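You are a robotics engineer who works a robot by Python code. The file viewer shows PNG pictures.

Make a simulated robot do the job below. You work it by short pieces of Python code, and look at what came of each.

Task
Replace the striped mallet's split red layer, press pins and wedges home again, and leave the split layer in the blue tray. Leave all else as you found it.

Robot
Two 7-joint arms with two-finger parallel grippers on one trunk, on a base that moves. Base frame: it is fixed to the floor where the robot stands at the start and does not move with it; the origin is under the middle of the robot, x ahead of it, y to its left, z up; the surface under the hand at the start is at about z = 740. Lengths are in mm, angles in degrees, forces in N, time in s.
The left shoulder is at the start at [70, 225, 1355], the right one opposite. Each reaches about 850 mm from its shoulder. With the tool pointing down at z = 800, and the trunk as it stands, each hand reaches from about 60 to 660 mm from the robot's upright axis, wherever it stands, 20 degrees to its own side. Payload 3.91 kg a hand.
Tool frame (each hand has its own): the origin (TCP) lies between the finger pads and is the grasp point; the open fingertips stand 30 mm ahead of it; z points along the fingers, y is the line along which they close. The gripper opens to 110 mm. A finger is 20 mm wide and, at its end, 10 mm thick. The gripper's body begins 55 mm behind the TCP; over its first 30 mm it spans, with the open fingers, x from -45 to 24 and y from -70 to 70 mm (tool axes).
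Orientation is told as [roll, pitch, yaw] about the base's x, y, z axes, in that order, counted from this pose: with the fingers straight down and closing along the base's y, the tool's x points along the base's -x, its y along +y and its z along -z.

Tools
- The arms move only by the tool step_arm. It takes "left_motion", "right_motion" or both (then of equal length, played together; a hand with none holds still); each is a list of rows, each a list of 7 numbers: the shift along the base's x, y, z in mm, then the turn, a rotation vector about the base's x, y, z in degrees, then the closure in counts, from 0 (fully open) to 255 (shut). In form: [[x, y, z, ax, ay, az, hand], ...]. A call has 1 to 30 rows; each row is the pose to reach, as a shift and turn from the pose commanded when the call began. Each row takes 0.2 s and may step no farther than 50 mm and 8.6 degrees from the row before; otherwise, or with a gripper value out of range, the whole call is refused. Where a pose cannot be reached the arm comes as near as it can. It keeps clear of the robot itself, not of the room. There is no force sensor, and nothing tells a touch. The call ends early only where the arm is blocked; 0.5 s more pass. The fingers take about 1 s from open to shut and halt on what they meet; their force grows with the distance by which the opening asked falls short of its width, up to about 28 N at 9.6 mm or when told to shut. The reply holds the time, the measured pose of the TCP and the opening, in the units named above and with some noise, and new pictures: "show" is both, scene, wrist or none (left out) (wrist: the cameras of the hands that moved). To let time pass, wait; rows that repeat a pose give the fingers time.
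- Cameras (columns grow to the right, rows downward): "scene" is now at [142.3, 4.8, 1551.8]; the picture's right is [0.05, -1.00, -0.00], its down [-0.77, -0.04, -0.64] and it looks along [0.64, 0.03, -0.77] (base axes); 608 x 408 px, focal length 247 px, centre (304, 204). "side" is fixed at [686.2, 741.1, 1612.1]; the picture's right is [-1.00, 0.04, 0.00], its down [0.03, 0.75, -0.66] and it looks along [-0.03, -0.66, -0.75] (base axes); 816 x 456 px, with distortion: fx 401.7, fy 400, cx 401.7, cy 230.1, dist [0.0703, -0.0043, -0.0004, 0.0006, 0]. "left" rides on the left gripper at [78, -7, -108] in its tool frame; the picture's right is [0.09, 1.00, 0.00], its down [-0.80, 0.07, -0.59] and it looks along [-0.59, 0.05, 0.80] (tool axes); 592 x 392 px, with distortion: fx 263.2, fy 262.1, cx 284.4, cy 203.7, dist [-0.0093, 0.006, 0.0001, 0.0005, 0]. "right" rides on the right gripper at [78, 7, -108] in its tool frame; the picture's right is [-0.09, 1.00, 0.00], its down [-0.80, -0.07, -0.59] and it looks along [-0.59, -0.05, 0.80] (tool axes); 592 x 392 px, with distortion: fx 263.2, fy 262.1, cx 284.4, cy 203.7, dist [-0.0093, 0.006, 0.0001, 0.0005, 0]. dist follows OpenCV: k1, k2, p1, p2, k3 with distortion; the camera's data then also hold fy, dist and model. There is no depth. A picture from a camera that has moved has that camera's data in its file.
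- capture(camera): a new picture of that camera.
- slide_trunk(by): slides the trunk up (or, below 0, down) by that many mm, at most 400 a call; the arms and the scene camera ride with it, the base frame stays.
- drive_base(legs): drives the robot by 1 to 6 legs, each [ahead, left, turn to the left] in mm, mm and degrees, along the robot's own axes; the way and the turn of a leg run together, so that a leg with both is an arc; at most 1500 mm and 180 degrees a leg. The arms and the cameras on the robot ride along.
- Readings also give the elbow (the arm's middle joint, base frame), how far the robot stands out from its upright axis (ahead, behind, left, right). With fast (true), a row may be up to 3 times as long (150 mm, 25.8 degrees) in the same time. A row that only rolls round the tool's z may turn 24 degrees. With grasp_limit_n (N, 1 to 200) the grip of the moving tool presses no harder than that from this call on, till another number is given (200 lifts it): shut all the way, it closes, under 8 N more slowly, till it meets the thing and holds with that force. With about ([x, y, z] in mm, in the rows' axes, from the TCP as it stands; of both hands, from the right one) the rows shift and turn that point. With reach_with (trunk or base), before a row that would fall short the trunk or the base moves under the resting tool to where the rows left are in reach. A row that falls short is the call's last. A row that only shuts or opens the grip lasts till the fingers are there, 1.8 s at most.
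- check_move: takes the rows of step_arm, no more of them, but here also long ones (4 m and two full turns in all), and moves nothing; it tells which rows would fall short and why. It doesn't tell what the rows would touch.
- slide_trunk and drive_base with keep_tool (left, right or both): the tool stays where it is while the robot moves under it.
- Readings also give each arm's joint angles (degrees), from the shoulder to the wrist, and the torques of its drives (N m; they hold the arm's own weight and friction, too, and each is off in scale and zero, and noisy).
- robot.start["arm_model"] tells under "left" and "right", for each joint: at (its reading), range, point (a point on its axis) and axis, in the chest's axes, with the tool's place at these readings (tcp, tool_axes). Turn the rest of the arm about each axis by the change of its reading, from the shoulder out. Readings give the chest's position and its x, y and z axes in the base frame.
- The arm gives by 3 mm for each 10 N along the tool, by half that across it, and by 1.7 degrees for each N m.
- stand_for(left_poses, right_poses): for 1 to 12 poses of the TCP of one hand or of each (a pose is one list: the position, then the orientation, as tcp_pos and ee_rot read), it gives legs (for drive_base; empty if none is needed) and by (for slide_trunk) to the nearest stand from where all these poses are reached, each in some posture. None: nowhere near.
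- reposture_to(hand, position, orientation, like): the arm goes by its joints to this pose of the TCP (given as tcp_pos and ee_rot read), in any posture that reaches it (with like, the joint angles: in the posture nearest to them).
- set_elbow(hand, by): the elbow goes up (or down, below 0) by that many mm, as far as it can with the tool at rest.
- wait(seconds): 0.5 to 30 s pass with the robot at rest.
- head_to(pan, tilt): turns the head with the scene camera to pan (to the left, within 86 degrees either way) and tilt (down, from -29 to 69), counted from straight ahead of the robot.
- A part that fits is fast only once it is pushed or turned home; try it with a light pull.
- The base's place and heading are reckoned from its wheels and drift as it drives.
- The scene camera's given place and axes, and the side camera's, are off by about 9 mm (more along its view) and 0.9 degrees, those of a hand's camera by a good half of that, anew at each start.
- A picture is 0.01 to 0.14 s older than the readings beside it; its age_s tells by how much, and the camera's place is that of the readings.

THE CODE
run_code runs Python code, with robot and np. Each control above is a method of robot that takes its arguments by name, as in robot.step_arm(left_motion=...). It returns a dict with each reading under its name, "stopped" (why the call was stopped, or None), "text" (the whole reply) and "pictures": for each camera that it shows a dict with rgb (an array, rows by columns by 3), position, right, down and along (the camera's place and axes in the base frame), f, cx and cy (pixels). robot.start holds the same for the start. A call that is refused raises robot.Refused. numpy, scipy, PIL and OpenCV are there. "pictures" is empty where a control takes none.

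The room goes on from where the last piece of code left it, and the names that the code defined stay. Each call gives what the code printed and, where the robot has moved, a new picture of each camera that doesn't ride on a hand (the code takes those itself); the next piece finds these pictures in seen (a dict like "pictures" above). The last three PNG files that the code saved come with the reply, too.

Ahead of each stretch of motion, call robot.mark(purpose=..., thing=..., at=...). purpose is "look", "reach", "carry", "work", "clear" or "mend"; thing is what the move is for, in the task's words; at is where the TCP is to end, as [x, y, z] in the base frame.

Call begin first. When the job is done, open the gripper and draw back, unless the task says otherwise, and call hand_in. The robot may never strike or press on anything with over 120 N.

Request:
begin()

```text
The code runs in /workdir/runs/start0.
clock: 0.0
left_tcp_pos: [484.6, 239.9, 1219.7]
left_ee_rot: [-0.1, 0.0, 0.1]
left_opening: 110.0
left_joint angles: [130.7, 43.8, -120.6, 101.6, -83.8, 27.3, 141.5]
left_joint torques: [9.77, -3.74, 7.18, -3.39, -0.08, 0.03, 0.04]
left_elbow: [250.3, 420.5, 1497.6]
right_tcp_pos: [538.1, -211.3, 1175.6]
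right_ee_rot: [0.0, 0.0, 0.0]
right_opening: 110.1
right_joint angles: [116.0, 36.0, -113.0, 87.5, -83.8, 20.9, 138.4]
right_joint torques: [17.63, -0.35, 7.45, -3.98, -0.08, 0.13, 0.09]
right_elbow: [299.9, -385.0, 1459.0]
trunk travel left (down, up): [-850.0, 90.0]
robot x, y, heading: [2.7, 0.7, -0.1]
stands out: [590.0, 265.0, 499.0, 465.0]
chest position: [5.4, 0.3, 1355.2]
chest axes: [[1.0, 0.0, -0.0045], [0.0, 1.0, -0.0002], [0.0045, 0.0002, 1.0]]
head pan, tilt: [3.0, 49.8]
at 0 s; pictures: scene, side
```

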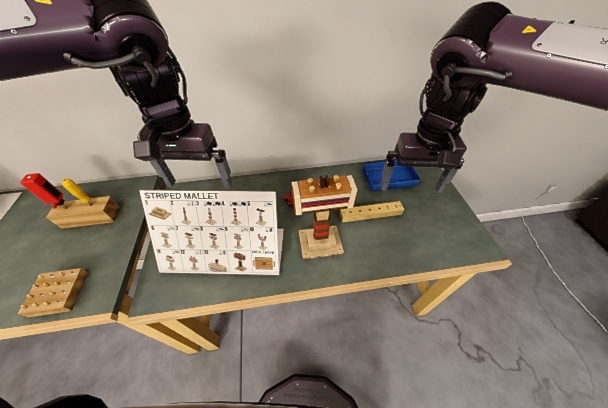

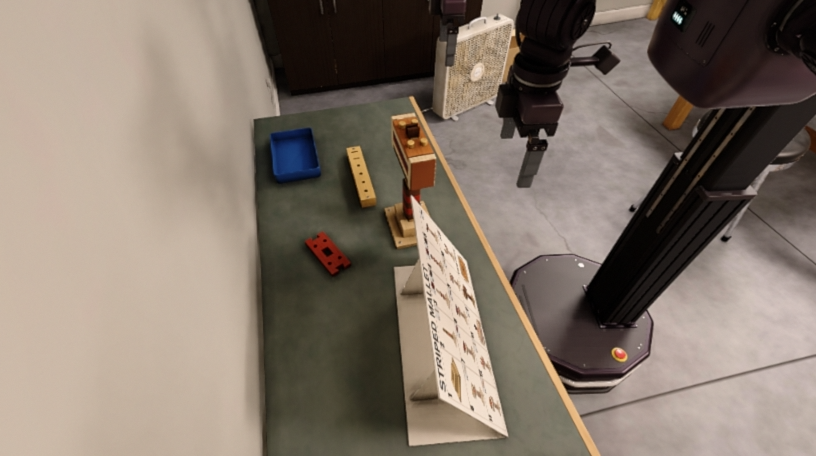

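```python
from PIL import Image
import cv2, os, json
print(os.getcwd())
print(robot.start.keys())
def save(p,name,box=None,s=1):
    im=Image.fromarray(p['rgb'] if isinstance(p,dict) else p)
    if box: im=im.crop(box)
    if s!=1: im=im.resize((int(im.width*s),int(im.height*s)),Image.LANCZOS)
    im.save(name)
P={}
for c in ['scene','side','left','right']:
    r=robot.capture(camera=c)
    P[c]=r['pictures'][c]
    print(c,{k:v for k,v in P[c].items() if k!='rgb'})
save(P['scene'],'a.png',(120,150,440,300),4)
save(P['left'],'l.png',None,2)
save(P['right'],'r.png',None,2)
print(robot.start['arm_model'])
```

```text
/workdir/runs/start0
dict_keys(['stopped', 'text', 'clock', 'left_tcp_pos', 'left_ee_rot', 'left_opening', 'left_joint angles', 'left_joint torques', 'left_elbow', 'right_tcp_pos', 'right_ee_rot', 'right_opening', 'right_joint angles', 'right_joint torques', 'right_elbow', 'trunk travel left (down, up)', 'robot x, y, heading', 'stands out', 'chest position', 'chest axes', 'head pan, tilt', 'pictures', 'arm_model'])
scene {'position': array([ 142.3,    4.8, 1551.8]), 'right': array([ 5.240e-02, -9.986e-01, -1.000e-04]), 'down': array([-0.7657, -0.0402, -0.6419]), 'along': array([ 0.6411,  0.0337, -0.7668]), 'f': 247.1, 'cx': 304.0, 'cy': 204.0, 'age_s': 0.03}
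side {'position': array([ 686.2,  741.1, 1612.1]), 'right': array([-0.999 ,  0.0436,  0.    ]), 'down': array([ 0.0329,  0.7539, -0.6561]), 'along': array([-0.0286, -0.6555, -0.7546]), 'f': 401.7, 'cx': 401.7, 'cy': 230.1, 'fy': 400.0, 'dist': array([ 0.0703, -0.0043, -0.0004,  0.0006,  0.    ]), 'model': 'radial', 'age_s': 0.041}
left {'position': array([ 405.7,  233.2, 1328.5]), 'right': array([-8.650e-02,  9.962e-01,  9.000e-04]), 'down': array([0.8026, 0.0692, 0.5924]), 'along': array([ 0.5901,  0.052 , -0.8057]), 'f': 263.2, 'cx': 284.4, 'cy': 203.7, 'fy': 262.1, 'dist': array([-0.0093,  0.006 ,  0.0001,  0.0005,  0.    ]), 'model': 'radial', 'age_s': 0.042}
right {'position': array([ 460.1, -206. , 1283.5]), 'right': array([ 0.0883,  0.9961, -0.0024]), 'down': array([ 0.802 , -0.0697,  0.5931]), 'along': array([ 0.5907, -0.0543, -0.8051]), 'f': 263.2, 'cx': 284.4, 'cy': 203.7, 'fy': 262.1, 'dist': array([-0.0093,  0.006 ,  0.0001,  0.0005,  0.    ]), 'model': 'radial', 'age_s': 0.028}
{'left': {'at': [130.68, 43.75, -120.62, 101.57, -83.85, 27.32, 141.51], 'range': [[-66.0, 170.0], [-23.0, 147.0], [-147.0, 147.0], [2.0, 144.0], [-84.0, 84.0], [-115.0, 115.0], [-172.0, 172.0]], 'point': [[63.9, 154.8, 0.5], [63.9, 224.8, 0.5], [113.0, 287.0, 43.1], [243.3, 419.8, 142.6], [444.6, 217.7, 126.3], [472.1, 239.2, 59.9], [472.6, 239.2, 4.9]], 'axis': [[0.0, -1.0, -0.0002], [-0.6552, -0.0001, 0.7554], [-0.5456, -0.6915, -0.4734], [0.2978, 0.368, -0.8808], [-0.6917, -0.5527, -0.4648], [-0.6222, 0.7828, -0.005], [-0.0082, -0.0002, 1.0]], 'slides': [False, False, False, False, False, False, False], 'tcp': [473.7, 239.2, -130.1], 'tool_axes': [[-1.0, 0.0002, -0.0082], [0.0002, 1.0, 0.0002], [0.0082, 0.0002, -1.0]]}, 'right': {'at': [115.96, 36.01, -113.01, 87.47, -83.78, 20.86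, 138.4], 'range': [[-66.0, 170.0], [-23.0, 147.0], [-147.0, 147.0], [2.0, 144.0], [-84.0, 84.0], [-115.0, 115.0], [-172.0, 172.0]], 'point': [[63.9, -155.2, 0.5], [63.9, -225.2, 0.4], [129.2, -278.2, 32.6], [294.8, -386.7, 105.4], [505.2, -194.6, 85.4], [525.8, -212.3, 15.5], [526.2, -212.3, -39.5]], 'axis': [[0.0, -1.0, -0.0002], [0.4418, 0.0002, -0.8971], [0.7257, -0.588, 0.3573], [-0.2005, 0.316, 0.9273], [0.6959, -0.6203, 0.3618], [0.6638, 0.7479, 0.0055], [0.0082, 0.0001, -1.0]], 'slides': [False, False, False, False, False, False, False], 'tcp': [527.4, -212.3, -174.5], 'tool_axes': [[-1.0, -0.0002, -0.0082], [-0.0002, 1.0, 0.0001], [0.0082, 0.0001, -1.0]]}}
at 0 s; pictures: a.png, l.png, r.png
```

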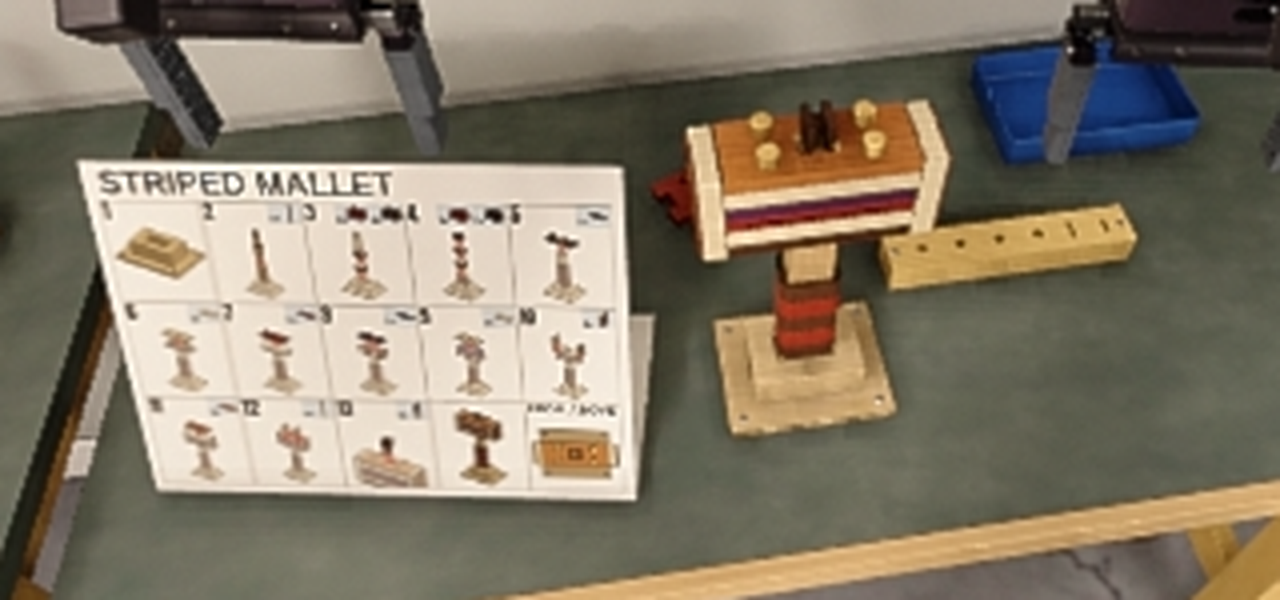

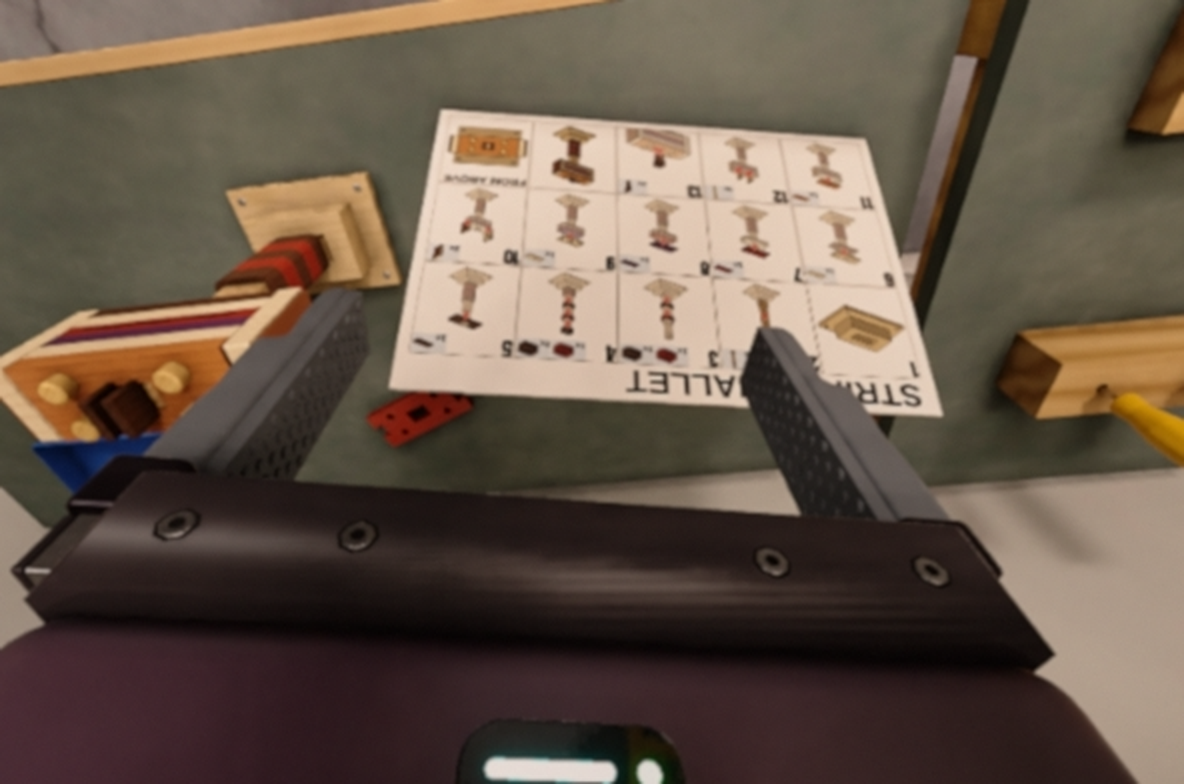

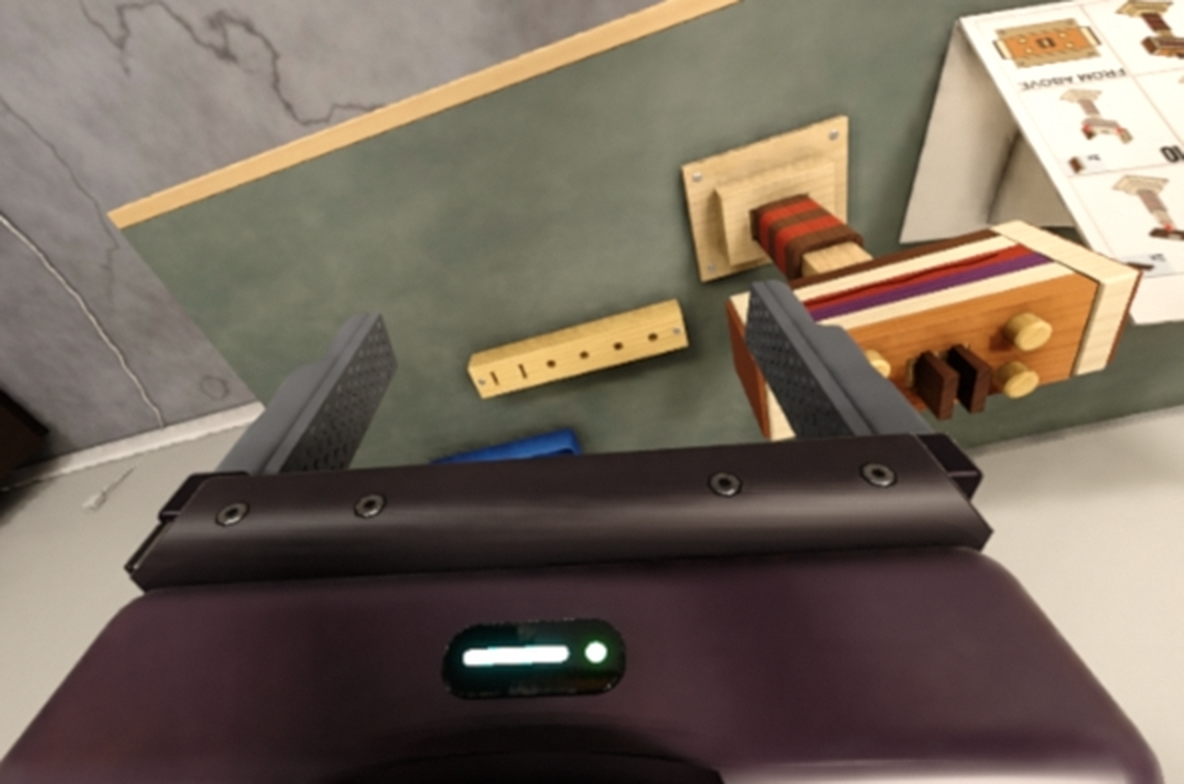

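```python
def cap(c,n=6):
    acc=[];p=None
    for i in range(n):
        p=robot.capture(camera=c)['pictures'][c]; acc.append(p['rgb'].astype(float))
    q=dict(p); q['rgb']=np.clip(np.mean(acc,0)+.5,0,255).astype(np.uint8); return q
P={c:cap(c,8) for c in ['scene','side','left','right']}
def savec(p,name,box,s,rot=False):
    im=Image.fromarray(p['rgb']).crop(box); im=im.resize((int(im.width*s),int(im.height*s)),Image.BICUBIC)
    if rot: im=im.rotate(180)
    im.save(name)
savec(P['left'],'a.png',(185,45,480,215),5,True)
savec(P['right'],'b.png',(330,45,592,230),5,True)
savec(P['side'],'c.png',(250,90,470,290),5)
print(robot.capture(camera='side')['clock'])
```

```text
Traceback (most recent call last):
  File "code2", line 15, in <module>
    print(robot.capture(camera='side')['clock'])
          ~~~~~~~~~~~~~~~~~~~~~~~~~~~~^^^^^^^^^
KeyError: 'clock'
at 0 s; pictures: a.png, b.png, c.png
```

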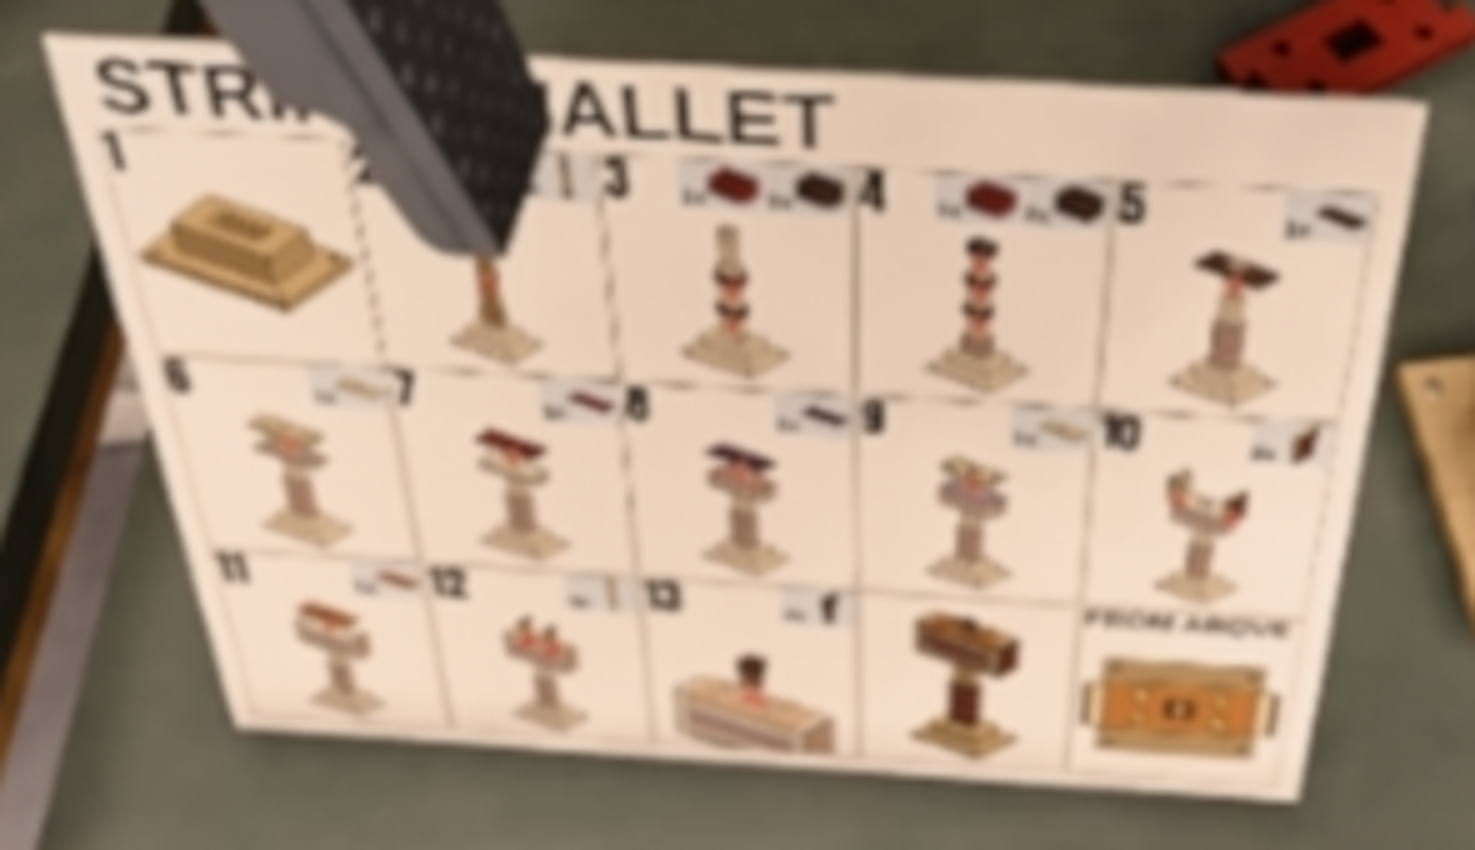

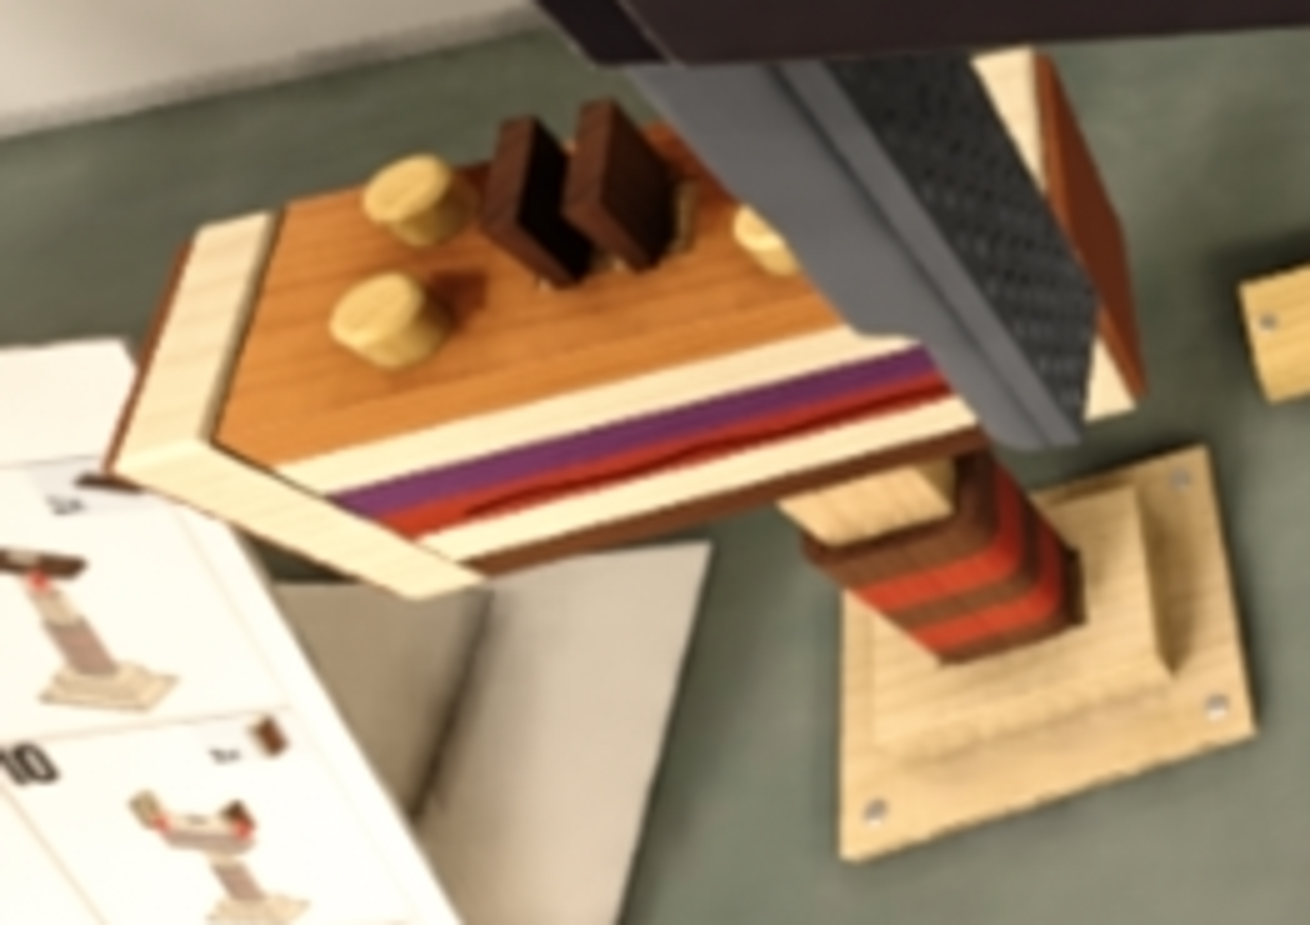

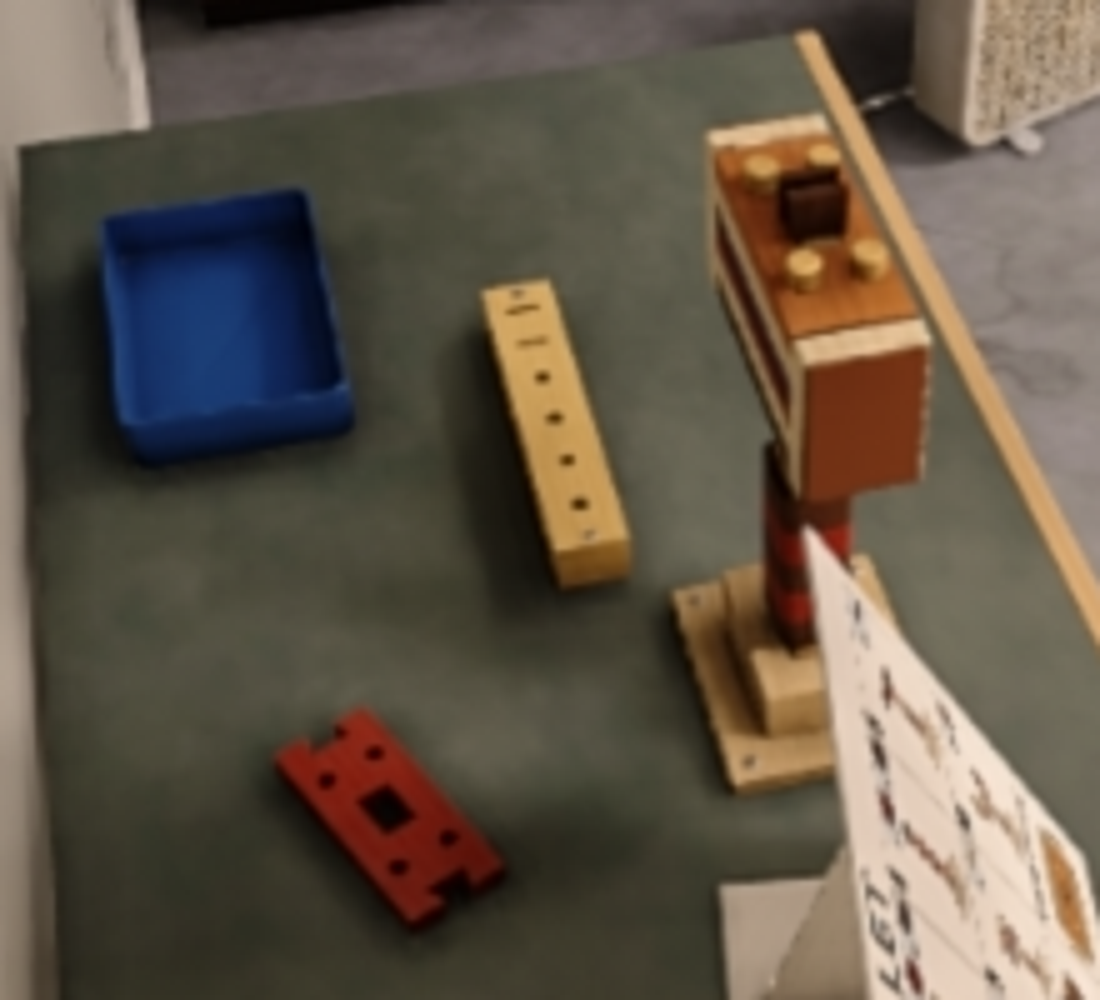

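```python
from PIL import ImageDraw
def grid(p,name,box,s,step=10,pts=None):
    x0,y0,x1,y1=box
    a=p['rgb'] if isinstance(p,dict) else p
    im=Image.fromarray(a).crop(box); im=im.resize((int(im.width*s),int(im.height*s)),Image.BICUBIC)
    d=ImageDraw.Draw(im)
    if step:
        for x in range((x0//step+1)*step,x1,step):
            X=(x-x0+.5)*s; d.line([(X,0),(X,8)],fill=(0,255,255)); d.text((X+2,8),str(x),fill=(0,255,255))
        for y in range((y0//step+1)*step,y1,step):
            Y=(y-y0+.5)*s; d.line([(0,Y),(8,Y)],fill=(0,255,255)); d.text((10,Y-5),str(y),fill=(0,255,255))
    if pts is not None:
        for (x,y) in pts:
            X=(x-x0+.5)*s;Y=(y-y0+.5)*s
            d.line([(X-5,Y),(X+5,Y)],fill=(0,255,0)); d.line([(X,Y-5),(X,Y+5)],fill=(0,255,0))
    im.save(name)
grid(P['scene'],'a.png',(275,155,425,270),10)
grid(P['left'],'b.png',(0,75,250,240),6)
grid(P['right'],'c.png',(220,45,592,230),4)
```

```text
at 0 s; pictures: a.png, b.png, c.png
```

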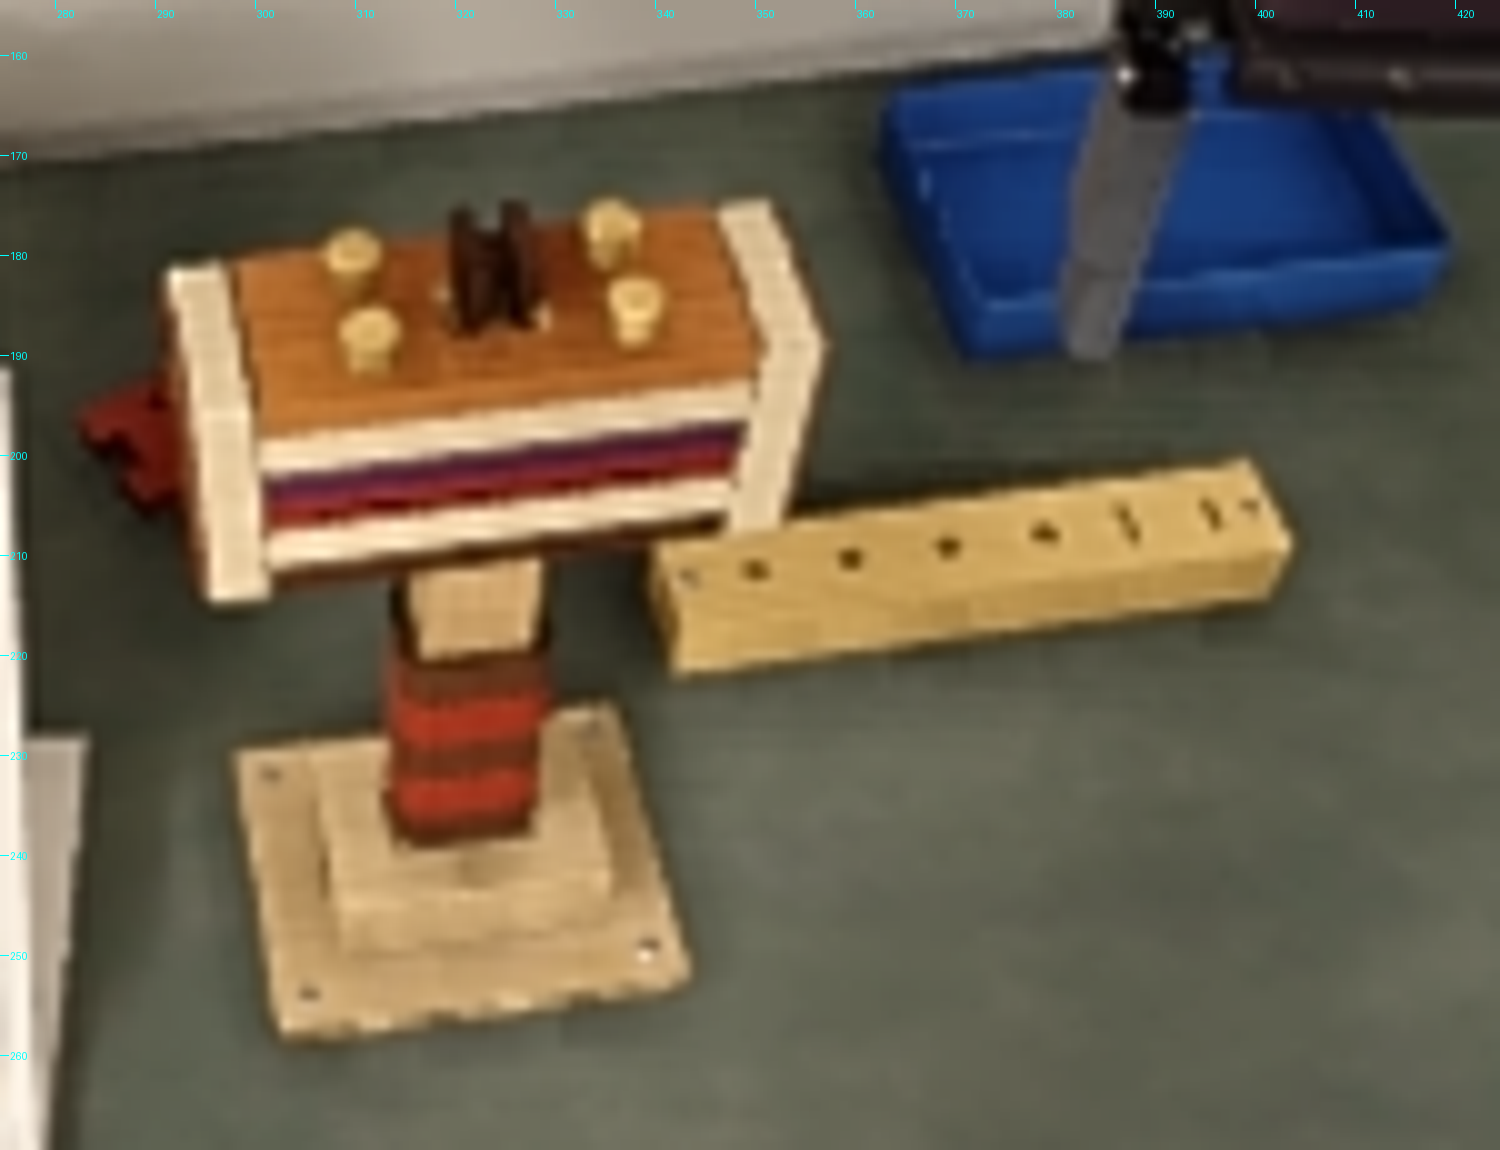

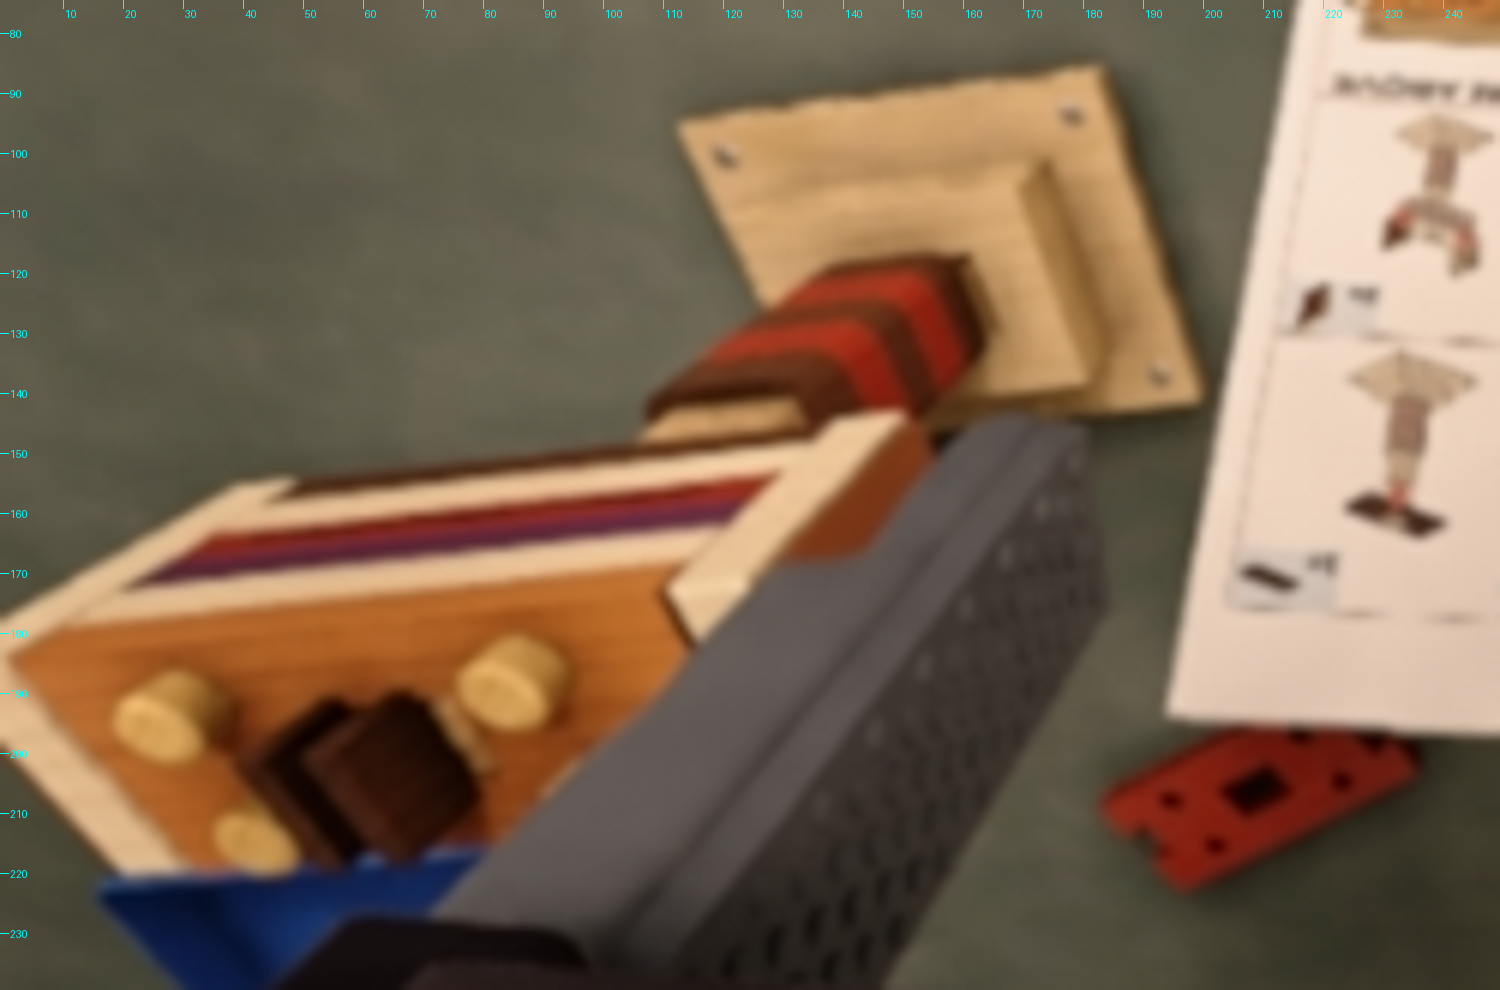

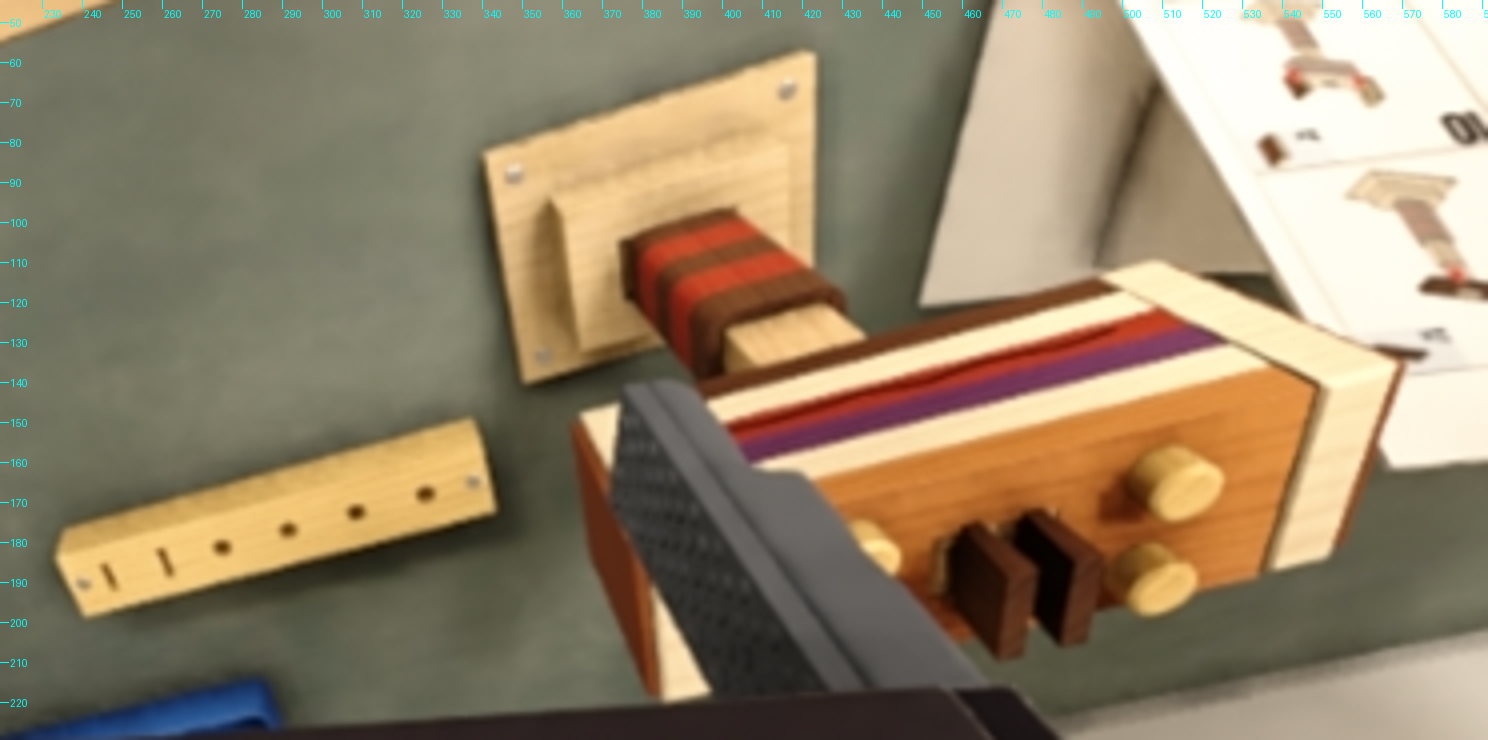

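```python
from scipy.spatial.transform import Rotation as Rot
from scipy.optimize import least_squares
def camR(p): 
    R=np.array([p['right'],p['down'],p['along']]).T
    U,S,Vt=np.linalg.svd(R); return U@Vt
def proj_raw(p,R,C,X):
    X=np.atleast_2d(np.array(X,float)); q=(X-C)@R
    x=q[:,0]/q[:,2]; y=q[:,1]/q[:,2]
    if 'dist' in p:
        k1,k2,p1,p2,k3=p['dist']; r2=x*x+y*y; g=1+k1*r2+k2*r2*r2+k3*r2**3
        x,y=x*g+2*p1*x*y+p2*(r2+2*x*x), y*g+p1*(r2+2*y*y)+2*p2*x*y
    return np.stack([p['f']*x+p['cx'],p.get('fy',p['f'])*y+p['cy']],1)
def cv(box,s,d): return {k:(box[0]+v[0]/s,box[1]+v[1]/s) for k,v in d.items()}
obs0={
'scene':cv((275,155),10,dict(pFL=(352,250),pNL=(370,328),pFR=(611,220),pNR=(635,298),h1=(756,570),h2=(851,558),h3=(948,546),h4=(1045,533),s1=(1128,525),s2=(1212,515),cFL=(270,773),cNL=(309,992),cNR=(648,950),cFR=(592,732))),
'left':cv((0,75),6,dict(pNL=(500,698),pNR=(157,730),pFR=(255,843),cNR=(727,157),cNL=(1072,116),cFL=(1160,376),rc=(1257,790),r1=(1172,800),r2=(1216,845),r4=(1343,781))),
'right':cv((220,45),4,dict(pNL=(1187,490),pFL=(1160,588),cNR=(514,174),cNL=(787,91),cFR=(543,355),h1=(426,494),h2=(356,512),h3=(288,530),h4=(222,547),s1=(165,562),s2=(108,577))),
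'side':cv((250,90),5,dict(pFR=(762,168),pNR=(823,155),pFL=(803,264),pNL=(868,252),h1=(580,503),h2=(567,460),h3=(554,417),h4=(542,377),s1=(533,342),s2=(522,308),cFL=(750,762),cFR=(694,600),rc=(386,808),r1=(374,752),r2=(327,779),r4=(399,867)))}
obs0['side']['r4']=(250+399/5,90+867/5)
names=sorted({k for d in obs0.values() for k in d})
cams=list(obs0)
def unpack(x):
    return {c:x[6*i:6*i+6] for i,c in enumerate(cams)},{n:x[24+3*i:27+3*i] for i,n in enumerate(names)}
def res(x):
    cp,pt=unpack(x); r=[]
    for c in cams:
        R=camR(P[c])@Rot.from_rotvec(np.radians(cp[c][3:])).as_matrix(); C=P[c]['position']+cp[c][:3]
        for n,uv in obs0[c].items(): r+=list((proj_raw(P[c],R,C,pt[n])[0]-uv)/0.4)
        k=1 if c in('scene','side') else .55
        r+=list(cp[c][:3]/(6*k))+list(cp[c][3:]/(.55*k))
    return np.array(r)
x0=np.r_[np.zeros(24),np.tile([650,-50,800],len(names))]
s=least_squares(res,x0,loss='soft_l1'); cp,pt=unpack(s.x)
np.set_printoptions(precision=2,suppress=True,linewidth=160)
print(s.cost); 
for c in cams: print(c,cp[c])
for n in names: print(n,pt[n])
print(np.round(s.fun,1))
```

```text
9.10485844002118
scene [ -3.81 -10.14   0.8   -0.31  -1.1    0.08]
left [ 1.25  1.29 -4.49 -0.    0.17 -0.31]
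right [-1.2   0.91  6.31 -0.12 -0.1   0.04]
side [ 3.6  -1.81 -1.73 -0.45  0.31  0.35]
cFL [658.78  48.75 750.56]
cFR [684.58 -75.06 750.66]
cNL [565.94  28.47 749.85]
cNR [591.26 -94.82 749.02]
h1 [ 751.27 -139.3   771.72]
h2 [ 759.63 -178.25  771.17]
h3 [ 767.81 -217.34  771.63]
h4 [ 775.95 -256.2   771.61]
pFL [ 633.22   15.92 1060.32]
pFR [ 647.06  -56.05 1061.24]
pNL [ 603.28    9.76 1060.97]
pNR [ 617.83  -62.42 1061.42]
r1 [864.49  31.99 751.61]
r2 [888.42  50.13 752.51]
r4 [846.   110.56 751.52]
rc [855.35  71.06 751.23]
s1 [ 782.4 -290.2  772.3]
s2 [ 790.06 -325.13  772.09]
[ 0.5  0.1  0.4 -0.3 -0.1  0.5  0.3 -0.3 -0.4  0.1  0.1  0.1  0.1 -0.1 -0.2  0.2  0.  -0.4  0.2 -0.6 -0.3  0.2 -0.5  0.5  0.1 -0.1 -0.3  0.  -0.6 -1.7  0.1
 -0.6 -2.   0.1  0.1 -0.3 -0.1  0.2  0.1  0.   0.   0.2 -0.2  0.1 -0.1 -0.  -0.   0.  -0.1  0.1  0.1 -0.1  0.2 -0.2  0.4  0.4 -1.4 -0.   0.6 -1.   0.1  0.2
  0.2 -0.2 -0.  -0.3 -0.   0.1 -0.2  0.5 -0.2  0.1  0.1 -0.   0.   0.  -0.1  0.1 -0.  -0.2  0.  -0.2 -0.4  0.3  1.9 -0.4 -0.3  0.1 -0.1 -0.5  0.4  0.8 -0.7
 -0.   0.1 -0.1  0.1 -0.1 -0.1 -0.1  0.1  0.1  0.  -0.  -0.1 -0.   0.1  0.2 -0.2 -0.1  0.8  0.2  0.   0.   0.   0.1 -0.1 -0.1 -0.2 -0.2  0.6 -0.3 -0.3 -0.8
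  0.6  0.6]
at 0 s; pictures: none, as the robot has not moved
```

```python
CP0={c:(camR(P[c])@Rot.from_rotvec(np.radians(cp[c][3:])).as_matrix(),P[c]['position']+cp[c][:3]) for c in cams}
P0=dict(P); pt0=dict(pt)
grid(P['right'],'a.png',(430,100,580,220),10)
grid(P['side'],'b.png',(380,105,450,200),12)
grid(P['side'],'c.png',(295,225,360,285),16)
```

```text
at 0 s; pictures: a.png, b.png, c.png
```

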